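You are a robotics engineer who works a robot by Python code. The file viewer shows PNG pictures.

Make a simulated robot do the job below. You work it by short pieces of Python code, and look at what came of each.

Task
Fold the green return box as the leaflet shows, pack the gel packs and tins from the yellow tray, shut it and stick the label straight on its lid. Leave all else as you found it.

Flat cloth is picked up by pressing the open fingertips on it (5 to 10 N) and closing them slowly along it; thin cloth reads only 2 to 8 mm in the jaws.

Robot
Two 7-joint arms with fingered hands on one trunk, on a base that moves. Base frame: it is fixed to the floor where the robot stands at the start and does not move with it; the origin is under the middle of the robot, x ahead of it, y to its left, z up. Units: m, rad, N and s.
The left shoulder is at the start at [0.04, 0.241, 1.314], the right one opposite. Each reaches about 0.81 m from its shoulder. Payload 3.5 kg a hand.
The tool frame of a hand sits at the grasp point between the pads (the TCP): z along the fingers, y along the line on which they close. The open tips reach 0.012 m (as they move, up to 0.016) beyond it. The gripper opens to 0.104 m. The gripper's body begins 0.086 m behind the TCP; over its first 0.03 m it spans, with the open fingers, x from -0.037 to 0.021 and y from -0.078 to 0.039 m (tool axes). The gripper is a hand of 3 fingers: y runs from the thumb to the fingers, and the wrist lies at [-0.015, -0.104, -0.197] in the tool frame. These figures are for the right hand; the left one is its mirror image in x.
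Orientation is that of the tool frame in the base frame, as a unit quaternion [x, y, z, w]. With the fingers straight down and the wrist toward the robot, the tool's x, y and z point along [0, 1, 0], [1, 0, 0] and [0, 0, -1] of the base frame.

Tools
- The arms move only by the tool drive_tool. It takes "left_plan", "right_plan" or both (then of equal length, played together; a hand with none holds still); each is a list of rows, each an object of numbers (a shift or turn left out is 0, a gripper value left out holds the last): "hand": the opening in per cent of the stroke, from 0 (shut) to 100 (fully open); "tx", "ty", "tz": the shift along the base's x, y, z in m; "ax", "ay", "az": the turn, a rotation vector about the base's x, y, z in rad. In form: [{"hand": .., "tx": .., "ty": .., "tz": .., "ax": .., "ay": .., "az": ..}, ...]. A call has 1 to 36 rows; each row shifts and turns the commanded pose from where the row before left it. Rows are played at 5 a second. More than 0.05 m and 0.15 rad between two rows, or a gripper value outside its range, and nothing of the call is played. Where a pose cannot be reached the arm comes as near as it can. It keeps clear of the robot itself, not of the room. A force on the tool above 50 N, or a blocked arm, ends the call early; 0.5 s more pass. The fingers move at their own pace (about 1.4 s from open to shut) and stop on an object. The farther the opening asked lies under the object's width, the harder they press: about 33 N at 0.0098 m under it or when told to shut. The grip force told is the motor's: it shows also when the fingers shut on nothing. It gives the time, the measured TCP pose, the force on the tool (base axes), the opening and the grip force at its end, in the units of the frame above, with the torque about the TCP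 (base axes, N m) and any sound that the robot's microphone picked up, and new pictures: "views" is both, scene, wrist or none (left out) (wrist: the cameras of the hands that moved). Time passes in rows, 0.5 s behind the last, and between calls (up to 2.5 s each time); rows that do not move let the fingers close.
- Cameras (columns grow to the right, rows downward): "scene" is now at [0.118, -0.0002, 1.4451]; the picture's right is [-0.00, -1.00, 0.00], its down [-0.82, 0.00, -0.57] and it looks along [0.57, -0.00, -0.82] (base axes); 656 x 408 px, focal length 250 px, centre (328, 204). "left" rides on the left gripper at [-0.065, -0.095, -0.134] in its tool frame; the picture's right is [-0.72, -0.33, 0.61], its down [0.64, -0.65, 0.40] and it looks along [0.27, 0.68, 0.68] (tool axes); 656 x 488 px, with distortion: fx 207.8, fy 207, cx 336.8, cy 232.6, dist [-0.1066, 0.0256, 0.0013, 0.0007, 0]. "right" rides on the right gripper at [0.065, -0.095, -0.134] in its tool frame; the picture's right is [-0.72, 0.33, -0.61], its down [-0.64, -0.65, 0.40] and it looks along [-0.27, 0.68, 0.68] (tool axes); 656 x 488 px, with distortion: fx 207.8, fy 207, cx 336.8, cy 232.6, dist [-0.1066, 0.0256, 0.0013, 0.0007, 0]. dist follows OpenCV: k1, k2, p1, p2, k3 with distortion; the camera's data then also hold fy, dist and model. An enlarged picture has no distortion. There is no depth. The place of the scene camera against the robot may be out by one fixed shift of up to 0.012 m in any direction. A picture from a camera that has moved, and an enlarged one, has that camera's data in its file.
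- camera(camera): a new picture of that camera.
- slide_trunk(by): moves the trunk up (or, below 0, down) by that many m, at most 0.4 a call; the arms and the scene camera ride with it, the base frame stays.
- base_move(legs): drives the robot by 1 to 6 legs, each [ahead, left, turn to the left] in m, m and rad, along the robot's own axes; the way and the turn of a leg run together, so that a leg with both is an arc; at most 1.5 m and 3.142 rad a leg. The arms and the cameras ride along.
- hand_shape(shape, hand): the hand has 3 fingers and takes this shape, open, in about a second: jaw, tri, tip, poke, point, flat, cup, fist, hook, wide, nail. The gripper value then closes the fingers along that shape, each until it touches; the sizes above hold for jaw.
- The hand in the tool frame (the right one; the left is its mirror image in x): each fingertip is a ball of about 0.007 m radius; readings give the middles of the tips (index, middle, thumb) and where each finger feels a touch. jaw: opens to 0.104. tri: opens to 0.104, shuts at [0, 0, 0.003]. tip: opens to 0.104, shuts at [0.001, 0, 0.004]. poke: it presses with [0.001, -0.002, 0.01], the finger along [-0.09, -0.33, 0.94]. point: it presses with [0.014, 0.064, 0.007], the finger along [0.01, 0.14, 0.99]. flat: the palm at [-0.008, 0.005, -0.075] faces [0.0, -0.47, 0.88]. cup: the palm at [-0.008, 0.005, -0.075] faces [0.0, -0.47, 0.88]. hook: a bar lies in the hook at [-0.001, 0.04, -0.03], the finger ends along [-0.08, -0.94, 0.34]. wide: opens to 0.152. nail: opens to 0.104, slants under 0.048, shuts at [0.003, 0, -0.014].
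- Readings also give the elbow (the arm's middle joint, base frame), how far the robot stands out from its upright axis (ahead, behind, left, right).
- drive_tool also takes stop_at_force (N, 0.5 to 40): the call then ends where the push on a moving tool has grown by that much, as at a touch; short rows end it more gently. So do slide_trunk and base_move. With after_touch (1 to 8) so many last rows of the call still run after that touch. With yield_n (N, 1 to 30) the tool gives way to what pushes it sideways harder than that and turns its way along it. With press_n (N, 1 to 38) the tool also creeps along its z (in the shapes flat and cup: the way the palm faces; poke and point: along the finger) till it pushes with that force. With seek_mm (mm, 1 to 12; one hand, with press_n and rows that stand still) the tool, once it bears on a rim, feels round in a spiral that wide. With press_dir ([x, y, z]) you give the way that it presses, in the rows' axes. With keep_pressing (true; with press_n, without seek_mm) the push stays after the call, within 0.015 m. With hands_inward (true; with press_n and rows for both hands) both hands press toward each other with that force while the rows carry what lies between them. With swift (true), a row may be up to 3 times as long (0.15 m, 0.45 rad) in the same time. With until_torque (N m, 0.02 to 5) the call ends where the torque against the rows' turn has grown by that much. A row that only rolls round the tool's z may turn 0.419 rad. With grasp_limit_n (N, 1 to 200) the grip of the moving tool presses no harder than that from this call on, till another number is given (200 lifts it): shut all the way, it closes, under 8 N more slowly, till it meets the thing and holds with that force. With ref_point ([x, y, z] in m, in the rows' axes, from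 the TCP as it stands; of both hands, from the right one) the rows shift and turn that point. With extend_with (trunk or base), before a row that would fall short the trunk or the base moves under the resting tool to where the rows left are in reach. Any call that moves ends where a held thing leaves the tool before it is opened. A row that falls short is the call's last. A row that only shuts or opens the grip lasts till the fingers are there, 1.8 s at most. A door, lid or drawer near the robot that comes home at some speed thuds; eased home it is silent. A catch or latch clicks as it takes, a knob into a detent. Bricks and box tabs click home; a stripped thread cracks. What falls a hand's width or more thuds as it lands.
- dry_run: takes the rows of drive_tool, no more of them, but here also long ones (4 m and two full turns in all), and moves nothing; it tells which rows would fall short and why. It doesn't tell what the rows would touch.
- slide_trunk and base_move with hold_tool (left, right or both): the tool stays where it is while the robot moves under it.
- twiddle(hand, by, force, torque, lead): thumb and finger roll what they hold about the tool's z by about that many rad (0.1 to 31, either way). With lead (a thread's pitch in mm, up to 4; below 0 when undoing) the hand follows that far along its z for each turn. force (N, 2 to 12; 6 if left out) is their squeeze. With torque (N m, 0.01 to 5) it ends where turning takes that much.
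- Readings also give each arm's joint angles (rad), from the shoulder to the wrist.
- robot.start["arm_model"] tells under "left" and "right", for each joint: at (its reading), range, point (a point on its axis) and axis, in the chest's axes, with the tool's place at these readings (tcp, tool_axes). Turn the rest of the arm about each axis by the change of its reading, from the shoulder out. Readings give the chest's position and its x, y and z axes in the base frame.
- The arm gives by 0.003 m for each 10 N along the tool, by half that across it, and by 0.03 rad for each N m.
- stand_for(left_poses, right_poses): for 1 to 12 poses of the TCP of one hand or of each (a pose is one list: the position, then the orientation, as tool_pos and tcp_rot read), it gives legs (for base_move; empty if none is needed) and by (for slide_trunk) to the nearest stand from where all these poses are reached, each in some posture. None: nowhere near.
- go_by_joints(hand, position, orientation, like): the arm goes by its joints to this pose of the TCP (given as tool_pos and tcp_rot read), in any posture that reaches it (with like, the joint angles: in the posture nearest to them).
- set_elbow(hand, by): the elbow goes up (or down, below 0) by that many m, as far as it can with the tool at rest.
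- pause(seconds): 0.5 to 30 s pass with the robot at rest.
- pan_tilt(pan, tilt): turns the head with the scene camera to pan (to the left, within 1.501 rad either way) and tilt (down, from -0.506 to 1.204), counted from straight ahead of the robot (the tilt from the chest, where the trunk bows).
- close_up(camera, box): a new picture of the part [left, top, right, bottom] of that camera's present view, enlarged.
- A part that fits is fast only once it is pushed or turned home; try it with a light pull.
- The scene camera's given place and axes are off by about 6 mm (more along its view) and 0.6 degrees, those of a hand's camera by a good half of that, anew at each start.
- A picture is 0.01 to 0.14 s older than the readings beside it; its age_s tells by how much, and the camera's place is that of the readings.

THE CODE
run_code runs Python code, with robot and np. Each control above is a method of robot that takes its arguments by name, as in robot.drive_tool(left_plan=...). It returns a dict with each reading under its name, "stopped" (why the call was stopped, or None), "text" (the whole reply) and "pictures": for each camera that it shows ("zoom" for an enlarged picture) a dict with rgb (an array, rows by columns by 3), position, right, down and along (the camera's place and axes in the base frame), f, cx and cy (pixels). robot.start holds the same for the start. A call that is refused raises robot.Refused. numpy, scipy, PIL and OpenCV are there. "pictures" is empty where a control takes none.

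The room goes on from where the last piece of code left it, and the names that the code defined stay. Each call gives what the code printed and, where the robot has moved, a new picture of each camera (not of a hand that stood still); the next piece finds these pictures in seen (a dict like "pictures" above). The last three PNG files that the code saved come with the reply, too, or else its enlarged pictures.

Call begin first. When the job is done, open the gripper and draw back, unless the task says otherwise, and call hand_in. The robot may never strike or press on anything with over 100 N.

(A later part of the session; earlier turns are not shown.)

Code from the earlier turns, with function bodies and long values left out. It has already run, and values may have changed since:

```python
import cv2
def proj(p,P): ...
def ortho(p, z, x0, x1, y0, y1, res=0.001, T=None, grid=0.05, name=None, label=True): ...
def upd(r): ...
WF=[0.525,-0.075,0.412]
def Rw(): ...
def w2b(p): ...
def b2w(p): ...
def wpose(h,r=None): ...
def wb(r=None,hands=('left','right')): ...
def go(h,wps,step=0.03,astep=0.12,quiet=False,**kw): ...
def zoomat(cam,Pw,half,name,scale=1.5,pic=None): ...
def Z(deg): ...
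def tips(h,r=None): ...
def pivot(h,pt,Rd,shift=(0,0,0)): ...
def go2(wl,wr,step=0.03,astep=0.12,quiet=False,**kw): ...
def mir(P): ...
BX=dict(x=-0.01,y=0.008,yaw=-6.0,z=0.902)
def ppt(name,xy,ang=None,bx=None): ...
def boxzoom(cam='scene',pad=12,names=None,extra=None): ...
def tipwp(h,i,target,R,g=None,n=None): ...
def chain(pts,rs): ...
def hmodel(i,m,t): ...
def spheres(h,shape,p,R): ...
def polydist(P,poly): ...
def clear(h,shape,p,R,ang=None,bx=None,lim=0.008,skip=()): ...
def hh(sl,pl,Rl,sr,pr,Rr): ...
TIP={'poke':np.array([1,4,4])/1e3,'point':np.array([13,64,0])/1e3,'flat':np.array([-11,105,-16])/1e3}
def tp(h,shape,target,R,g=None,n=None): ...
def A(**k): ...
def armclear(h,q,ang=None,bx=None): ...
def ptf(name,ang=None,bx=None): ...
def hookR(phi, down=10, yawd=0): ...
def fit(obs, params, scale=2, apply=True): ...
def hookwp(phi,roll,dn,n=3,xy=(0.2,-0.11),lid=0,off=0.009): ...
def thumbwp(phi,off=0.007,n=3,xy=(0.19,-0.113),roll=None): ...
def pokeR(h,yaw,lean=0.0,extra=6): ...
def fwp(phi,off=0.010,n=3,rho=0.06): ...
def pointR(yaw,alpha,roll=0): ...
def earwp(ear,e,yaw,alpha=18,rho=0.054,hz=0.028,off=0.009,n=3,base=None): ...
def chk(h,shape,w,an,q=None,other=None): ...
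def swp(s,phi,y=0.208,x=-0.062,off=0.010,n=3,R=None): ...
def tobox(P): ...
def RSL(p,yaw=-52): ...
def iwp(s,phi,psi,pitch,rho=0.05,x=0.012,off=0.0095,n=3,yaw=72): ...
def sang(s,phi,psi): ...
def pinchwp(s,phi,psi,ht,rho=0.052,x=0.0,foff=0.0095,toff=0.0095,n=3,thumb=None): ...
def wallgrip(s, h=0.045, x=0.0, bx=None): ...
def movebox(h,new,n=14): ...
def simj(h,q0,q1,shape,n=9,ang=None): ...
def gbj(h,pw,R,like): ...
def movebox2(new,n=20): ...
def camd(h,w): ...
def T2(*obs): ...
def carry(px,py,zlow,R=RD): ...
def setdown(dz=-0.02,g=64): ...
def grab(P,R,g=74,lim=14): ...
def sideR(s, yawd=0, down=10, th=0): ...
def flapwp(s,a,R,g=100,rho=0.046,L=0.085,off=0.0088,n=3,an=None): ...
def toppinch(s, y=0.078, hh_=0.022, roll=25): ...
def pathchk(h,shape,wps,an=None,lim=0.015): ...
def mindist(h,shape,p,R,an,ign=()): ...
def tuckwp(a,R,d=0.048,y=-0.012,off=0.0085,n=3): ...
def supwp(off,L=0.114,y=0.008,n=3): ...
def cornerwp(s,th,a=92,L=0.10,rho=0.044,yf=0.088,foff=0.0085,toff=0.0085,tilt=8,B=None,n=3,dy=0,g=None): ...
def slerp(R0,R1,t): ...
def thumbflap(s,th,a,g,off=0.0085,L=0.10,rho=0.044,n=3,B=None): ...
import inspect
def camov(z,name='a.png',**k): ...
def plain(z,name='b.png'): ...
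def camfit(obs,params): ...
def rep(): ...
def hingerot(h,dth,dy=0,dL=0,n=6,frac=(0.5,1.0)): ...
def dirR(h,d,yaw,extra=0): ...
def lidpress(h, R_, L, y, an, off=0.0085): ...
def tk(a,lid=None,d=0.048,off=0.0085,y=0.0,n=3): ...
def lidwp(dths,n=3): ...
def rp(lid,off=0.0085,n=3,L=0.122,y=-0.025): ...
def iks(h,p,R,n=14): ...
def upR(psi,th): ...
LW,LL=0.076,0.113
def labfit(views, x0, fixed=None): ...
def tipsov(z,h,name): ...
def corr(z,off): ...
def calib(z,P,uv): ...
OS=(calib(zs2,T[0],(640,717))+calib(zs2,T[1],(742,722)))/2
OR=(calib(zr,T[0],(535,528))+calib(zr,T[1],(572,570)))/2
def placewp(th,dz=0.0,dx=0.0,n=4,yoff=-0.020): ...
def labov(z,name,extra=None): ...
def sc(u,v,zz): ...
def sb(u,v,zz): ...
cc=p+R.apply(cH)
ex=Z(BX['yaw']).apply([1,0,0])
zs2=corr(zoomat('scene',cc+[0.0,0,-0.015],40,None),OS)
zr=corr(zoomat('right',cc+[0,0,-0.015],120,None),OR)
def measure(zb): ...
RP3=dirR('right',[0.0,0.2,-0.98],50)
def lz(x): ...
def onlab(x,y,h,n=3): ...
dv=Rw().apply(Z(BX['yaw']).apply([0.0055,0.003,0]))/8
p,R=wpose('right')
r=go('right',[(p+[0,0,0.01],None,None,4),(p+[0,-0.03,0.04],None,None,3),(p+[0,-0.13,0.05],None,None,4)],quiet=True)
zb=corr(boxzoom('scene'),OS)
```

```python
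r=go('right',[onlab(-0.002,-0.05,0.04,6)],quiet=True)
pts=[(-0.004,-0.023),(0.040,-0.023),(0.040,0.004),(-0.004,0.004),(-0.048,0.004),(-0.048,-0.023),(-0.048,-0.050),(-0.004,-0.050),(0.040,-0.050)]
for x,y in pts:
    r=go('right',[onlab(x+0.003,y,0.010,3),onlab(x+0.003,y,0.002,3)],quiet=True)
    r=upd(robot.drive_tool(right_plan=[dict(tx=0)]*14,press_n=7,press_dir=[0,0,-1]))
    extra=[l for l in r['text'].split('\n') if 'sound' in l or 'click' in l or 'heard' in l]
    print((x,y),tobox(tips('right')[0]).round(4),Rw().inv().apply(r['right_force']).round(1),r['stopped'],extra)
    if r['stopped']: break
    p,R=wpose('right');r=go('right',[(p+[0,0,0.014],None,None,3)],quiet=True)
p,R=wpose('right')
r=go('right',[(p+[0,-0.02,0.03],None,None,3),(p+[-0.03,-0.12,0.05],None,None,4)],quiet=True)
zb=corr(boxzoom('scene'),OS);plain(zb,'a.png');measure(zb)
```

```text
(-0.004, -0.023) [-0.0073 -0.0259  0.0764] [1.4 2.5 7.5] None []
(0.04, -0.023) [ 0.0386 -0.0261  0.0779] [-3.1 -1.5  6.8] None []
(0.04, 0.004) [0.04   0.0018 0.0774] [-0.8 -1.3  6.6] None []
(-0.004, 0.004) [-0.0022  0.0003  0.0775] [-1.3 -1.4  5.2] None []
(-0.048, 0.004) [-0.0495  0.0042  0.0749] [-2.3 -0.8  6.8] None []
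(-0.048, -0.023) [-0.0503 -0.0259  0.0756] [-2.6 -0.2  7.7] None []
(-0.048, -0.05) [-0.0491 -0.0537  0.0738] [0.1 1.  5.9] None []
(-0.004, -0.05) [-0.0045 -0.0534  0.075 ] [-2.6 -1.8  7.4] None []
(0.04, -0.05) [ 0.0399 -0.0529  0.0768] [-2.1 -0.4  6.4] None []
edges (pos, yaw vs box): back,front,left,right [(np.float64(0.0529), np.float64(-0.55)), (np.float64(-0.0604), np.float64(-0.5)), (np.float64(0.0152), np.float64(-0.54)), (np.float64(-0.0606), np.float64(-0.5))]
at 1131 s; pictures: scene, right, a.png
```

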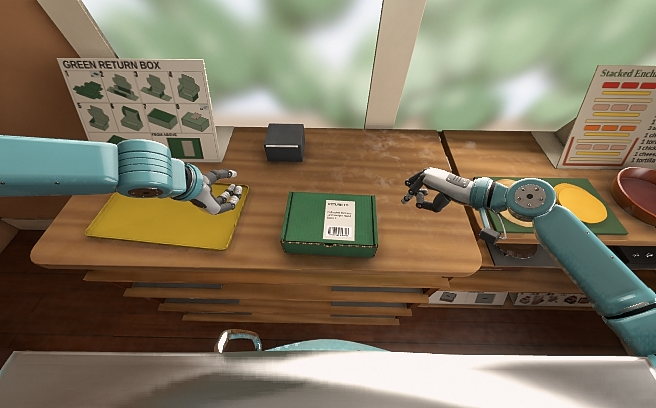

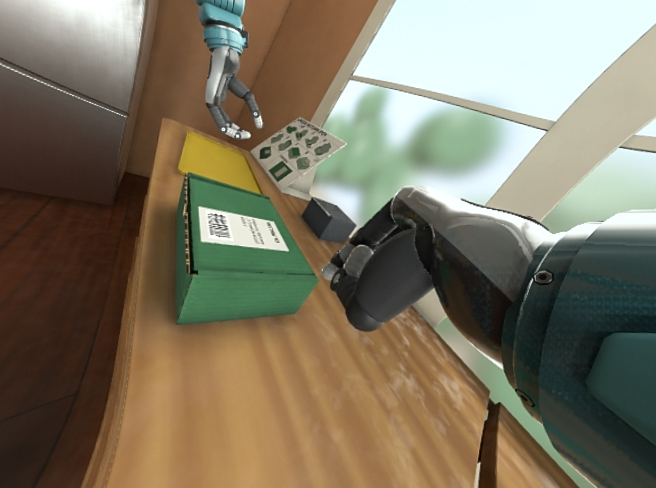

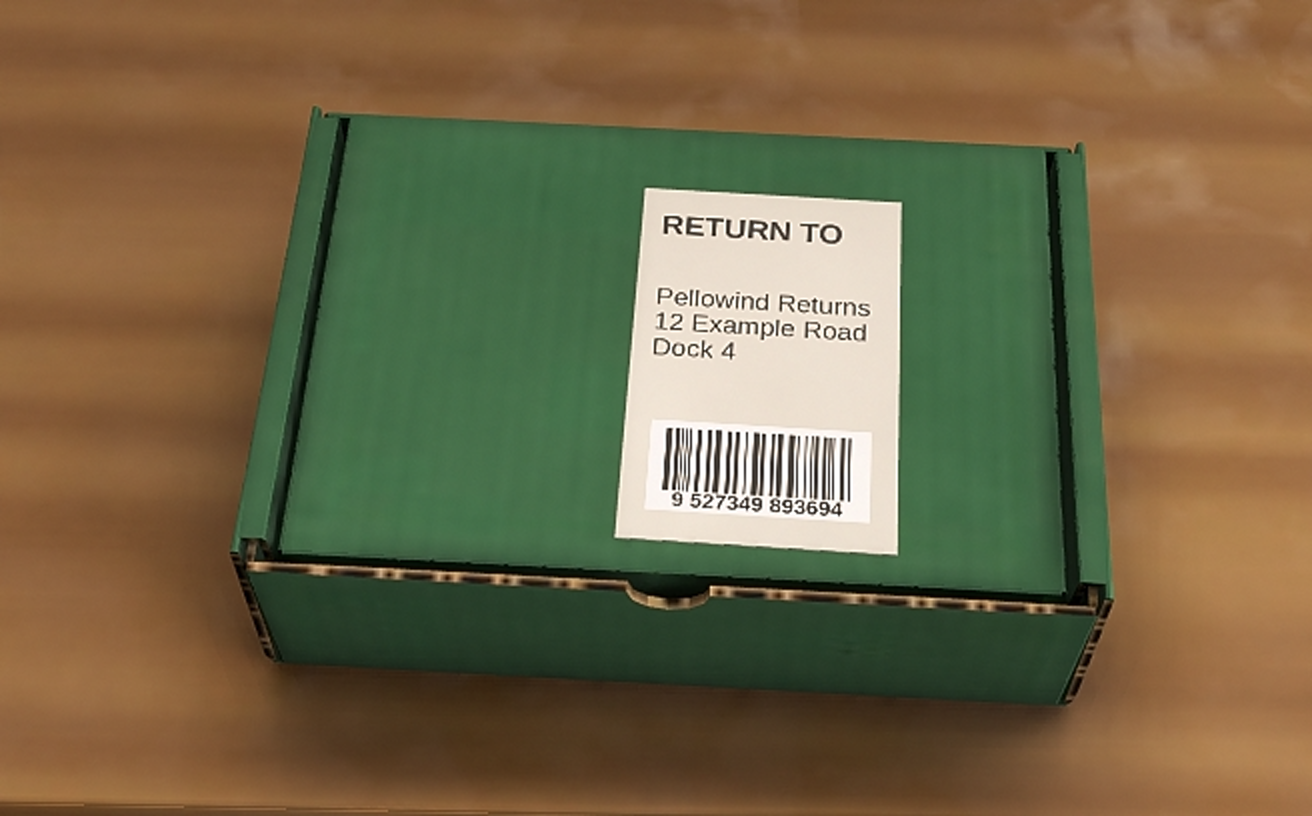

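```python
r=go('right',[onlab(-0.001,-0.074,0.035,6),onlab(-0.001,-0.071,0.010,3),onlab(-0.001,-0.071,0.002,3)],quiet=True)
r=upd(robot.drive_tool(right_plan=[dict(tx=0)]*10,press_n=1.5,press_dir=[0,0,-1]));print(tobox(tips('right')[0]).round(4),Rw().inv().apply(r['right_force']).round(1))
dv=Rw().apply(Z(BX['yaw']).apply([0,0.016,0]))/16
r=upd(robot.drive_tool(right_plan=[dict(tx=float(dv[0]),ty=float(dv[1]))]*16+[dict(tx=0)]*2,press_n=1.5,press_dir=[0,0,-1]));print(tobox(tips('right')[0]).round(4),Rw().inv().apply(r['right_force']).round(1))
p,R=wpose('right')
r=go('right',[(p+[0,0,0.012],None,None,3),(p+[0,-0.02,0.04],None,None,3),(p+[0,-0.11,0.06],None,None,4)],quiet=True)
zb=corr(boxzoom('scene'),OS);plain(zb,'a.png');measure(zb)
zr=boxzoom('right');plain(zr,'r.png')
```

```text
[-0.006  -0.0739  0.0757] [-0.6 -0.2  0.9]
[-0.006  -0.0604  0.0759] [ 0.1 -0.9  0.2]
edges (pos, yaw vs box): back,front,left,right [(np.float64(0.053), np.float64(-0.58)), (np.float64(-0.0604), np.float64(-0.51)), (np.float64(0.0153), np.float64(-0.56)), (np.float64(-0.0606), np.float64(-0.49))]
at 1143 s; pictures: scene, right, a.png, r.png
```

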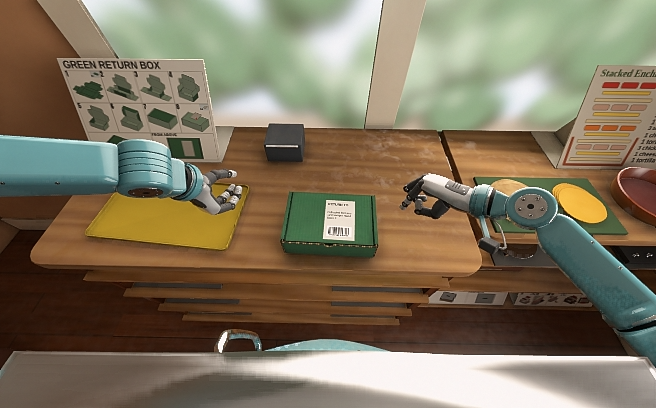

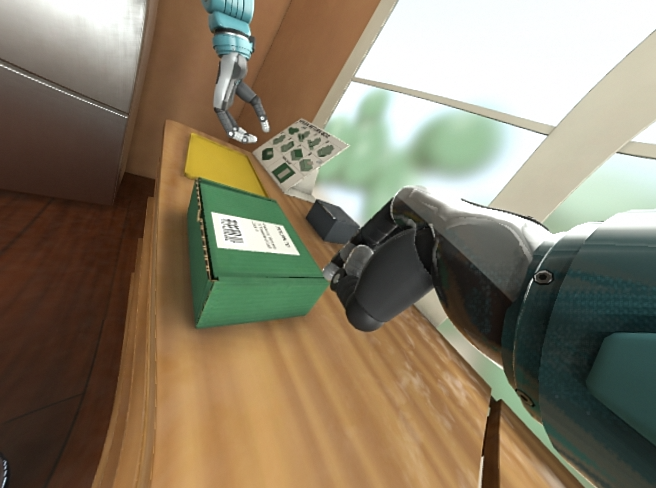

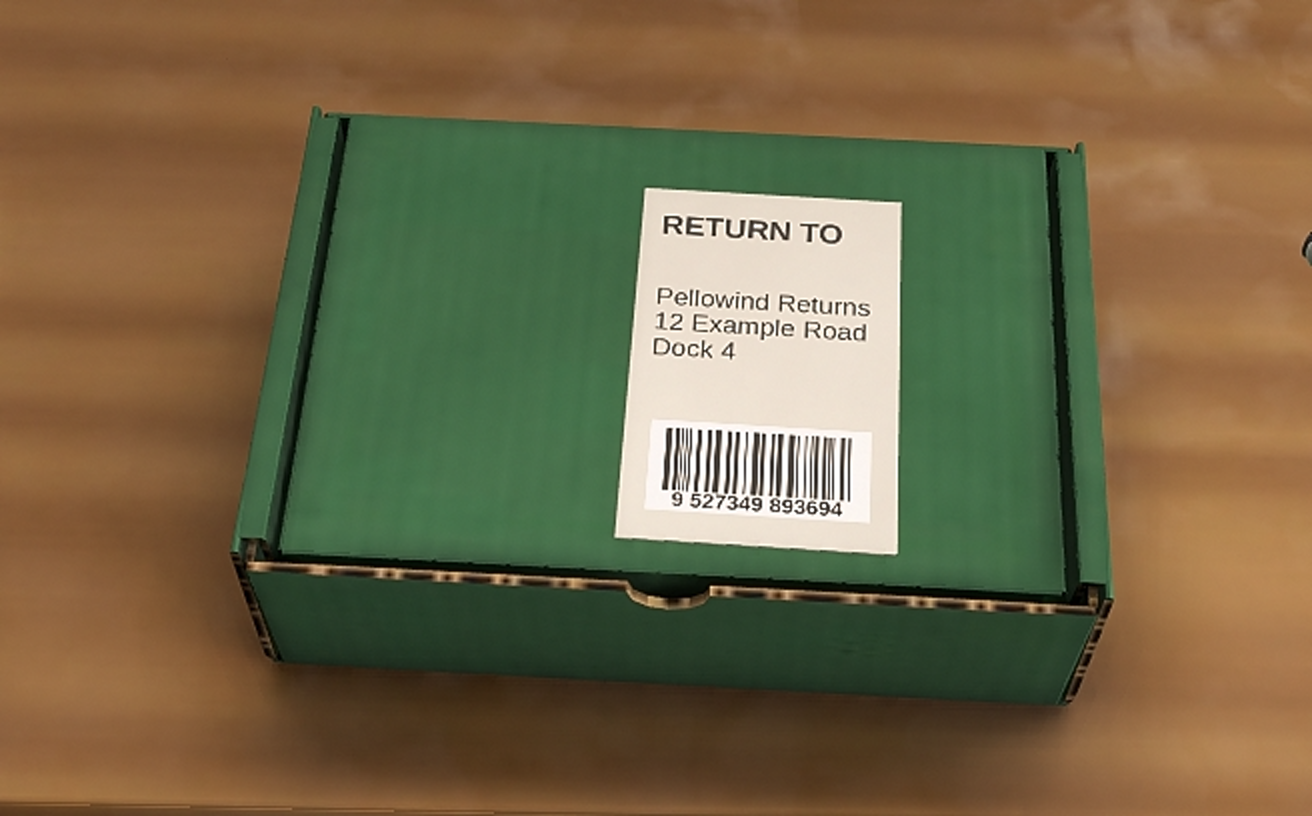

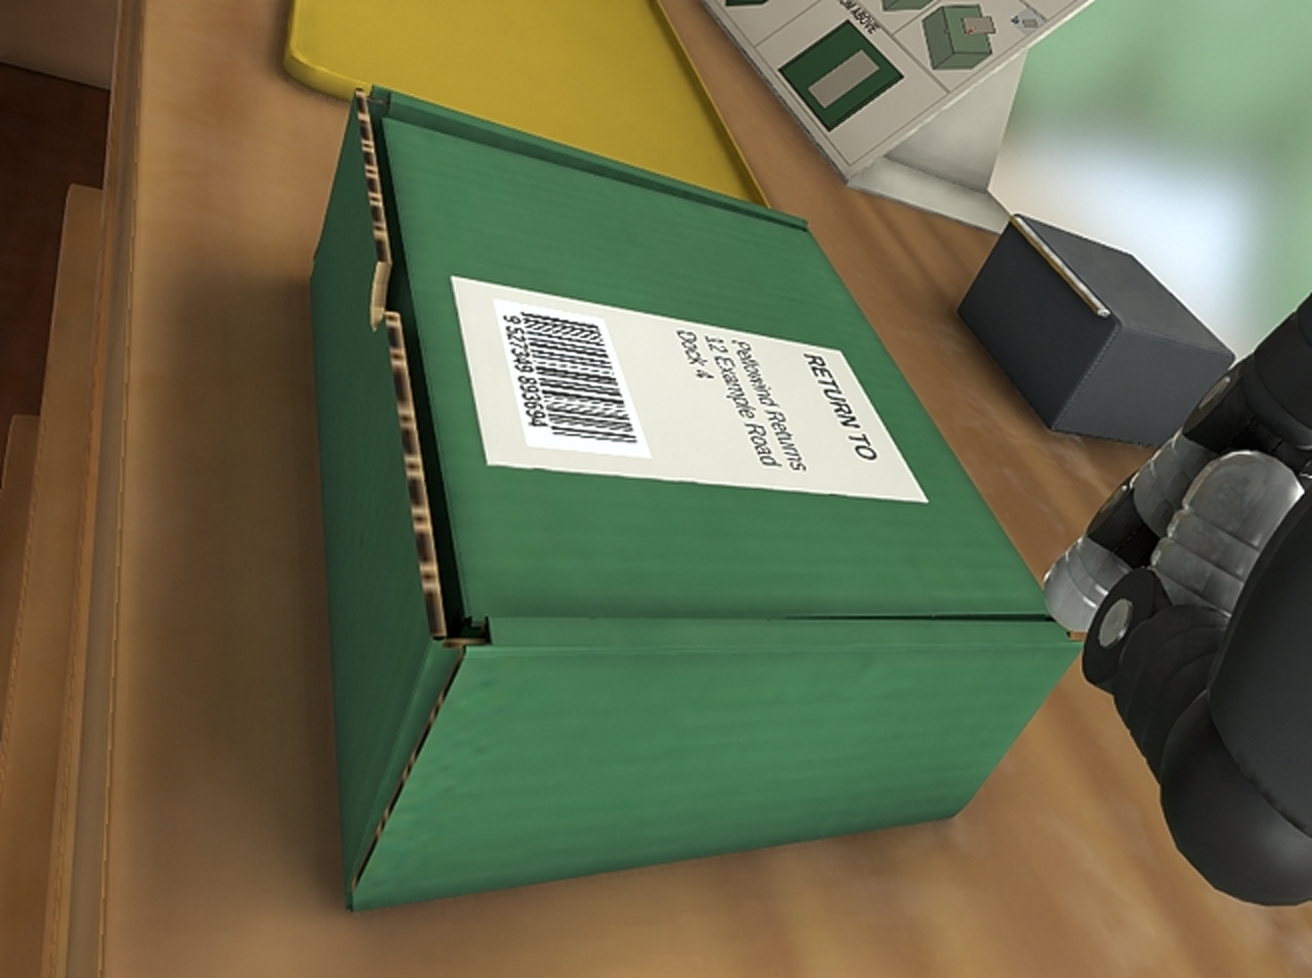

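```python
pl,Rl_=wpose('left');pr,Rr_=wpose('right')
r=go2([(np.array([-0.01,0.38,1.12]),Rl_,100,8)],[(np.array([-0.05,-0.09,1.12]),Rr_,None,8)],quiet=True)
r=upd(robot.hand_shape(shape='jaw',hand='right'))
r=upd(robot.pause(seconds=15));wb()
zb=corr(boxzoom('scene'),OS);measure(zb)
s0=robot.start['pictures']['scene'];s1=robot.camera(camera='scene')['pictures']['scene']
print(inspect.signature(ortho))
ortho(s0,0.905,-0.2,0.42,-0.85,0.85,0.0014,T=WF,name='a.png');ortho(s1,0.905,-0.2,0.42,-0.85,0.85,0.0014,T=WF,name='b.png')
plain(zb,'c.png')
```

```text
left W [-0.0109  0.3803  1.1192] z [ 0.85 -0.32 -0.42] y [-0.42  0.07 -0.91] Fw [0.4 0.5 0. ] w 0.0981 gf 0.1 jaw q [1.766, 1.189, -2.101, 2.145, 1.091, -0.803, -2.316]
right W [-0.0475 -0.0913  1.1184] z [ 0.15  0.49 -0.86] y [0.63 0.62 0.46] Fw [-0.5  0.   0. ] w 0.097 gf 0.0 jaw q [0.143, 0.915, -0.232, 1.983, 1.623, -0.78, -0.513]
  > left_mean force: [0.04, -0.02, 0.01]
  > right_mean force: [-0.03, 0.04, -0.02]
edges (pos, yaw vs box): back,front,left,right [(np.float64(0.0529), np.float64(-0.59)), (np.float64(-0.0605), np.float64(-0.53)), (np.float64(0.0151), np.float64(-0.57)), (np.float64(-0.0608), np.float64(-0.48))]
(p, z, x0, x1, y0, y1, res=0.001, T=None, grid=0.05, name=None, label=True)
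at 1162 s; pictures: scene, right, left, a.png, b.png, c.png
```

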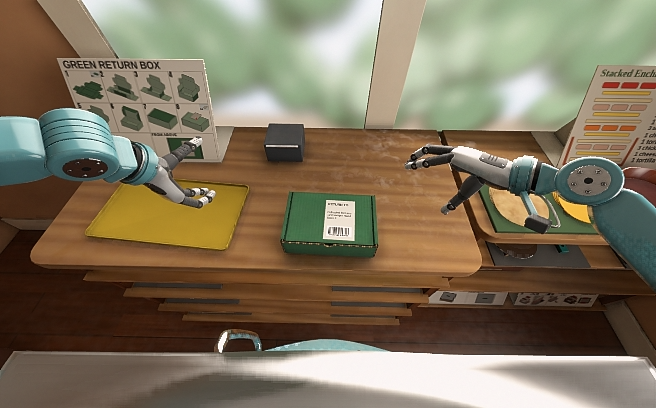

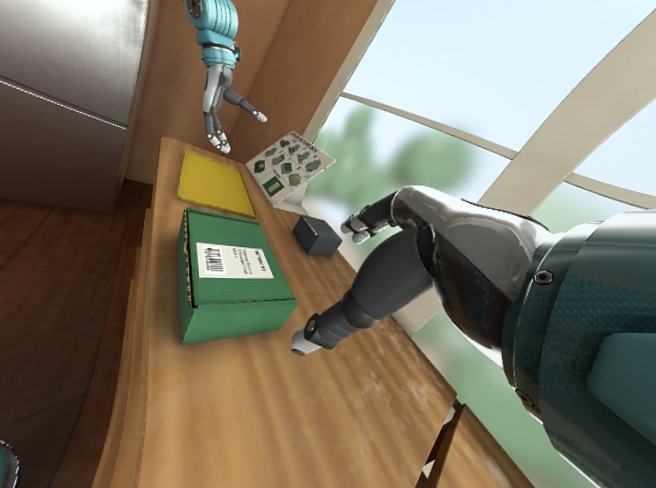

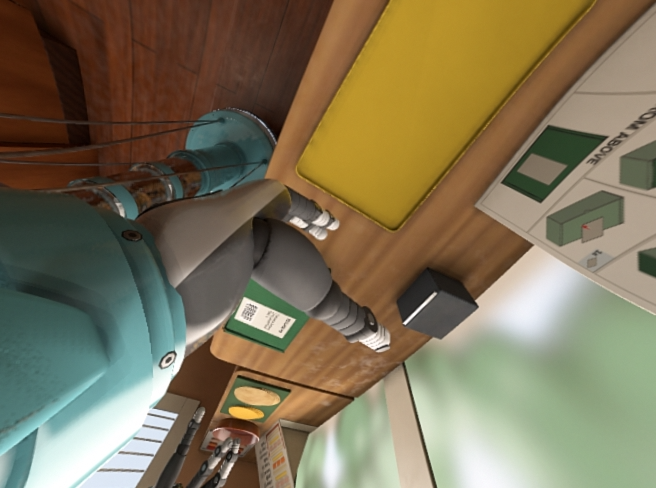

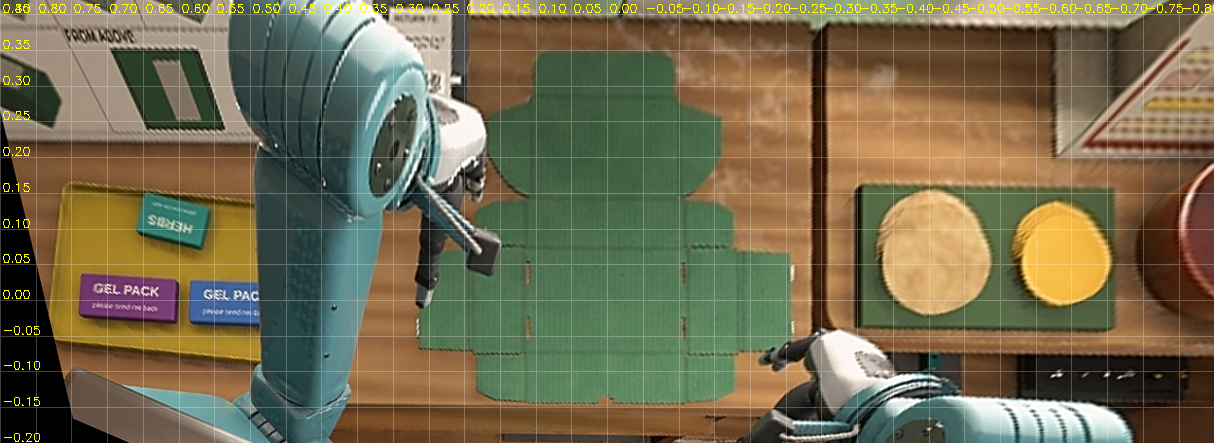

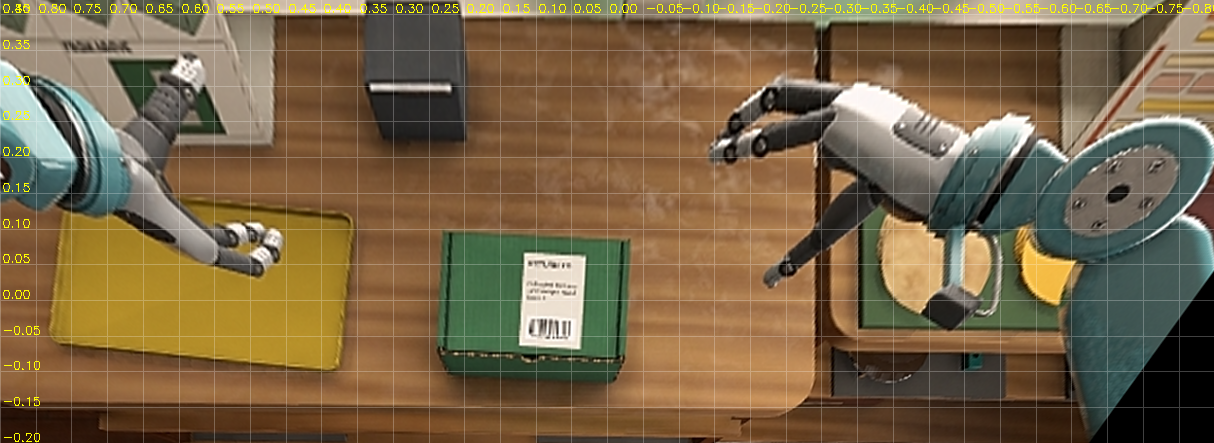

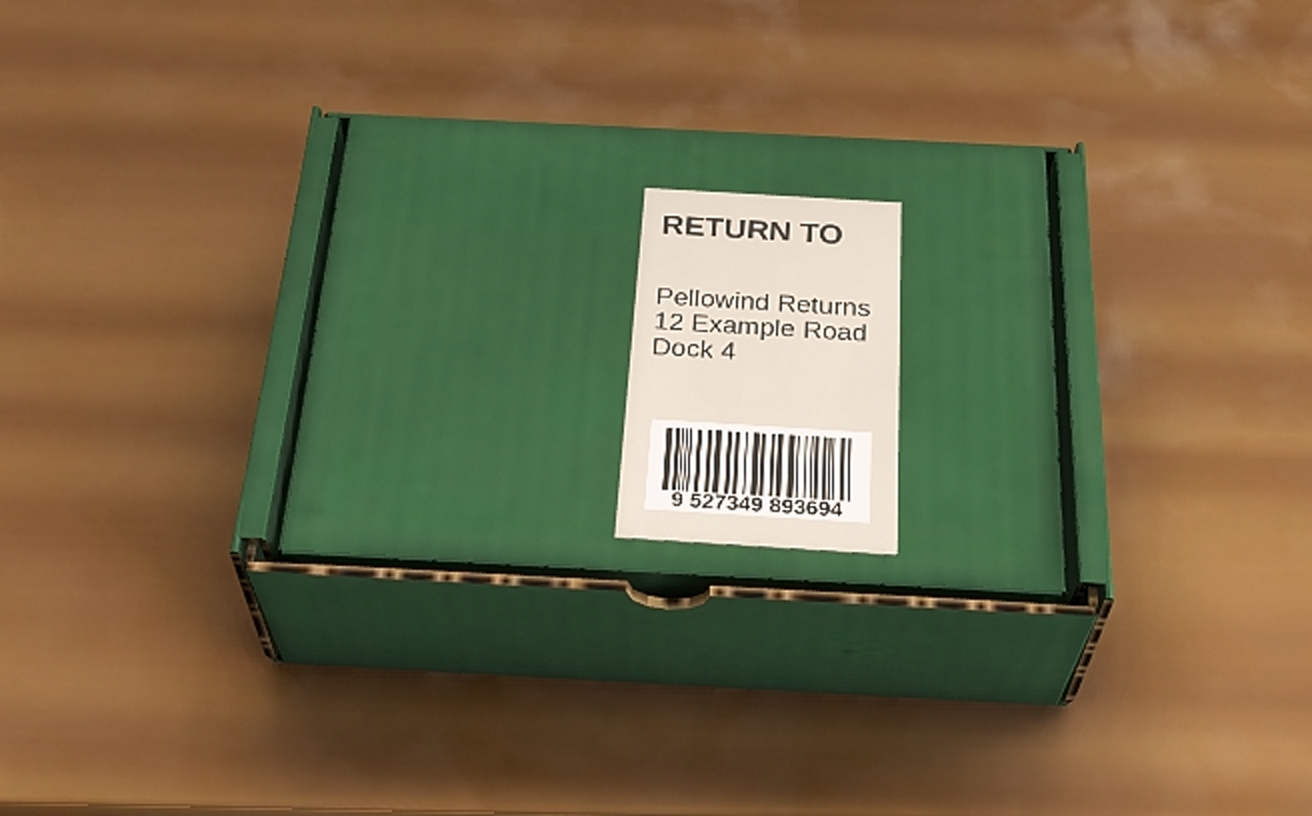

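Request:
hand_in()

```text
Handed in.
```

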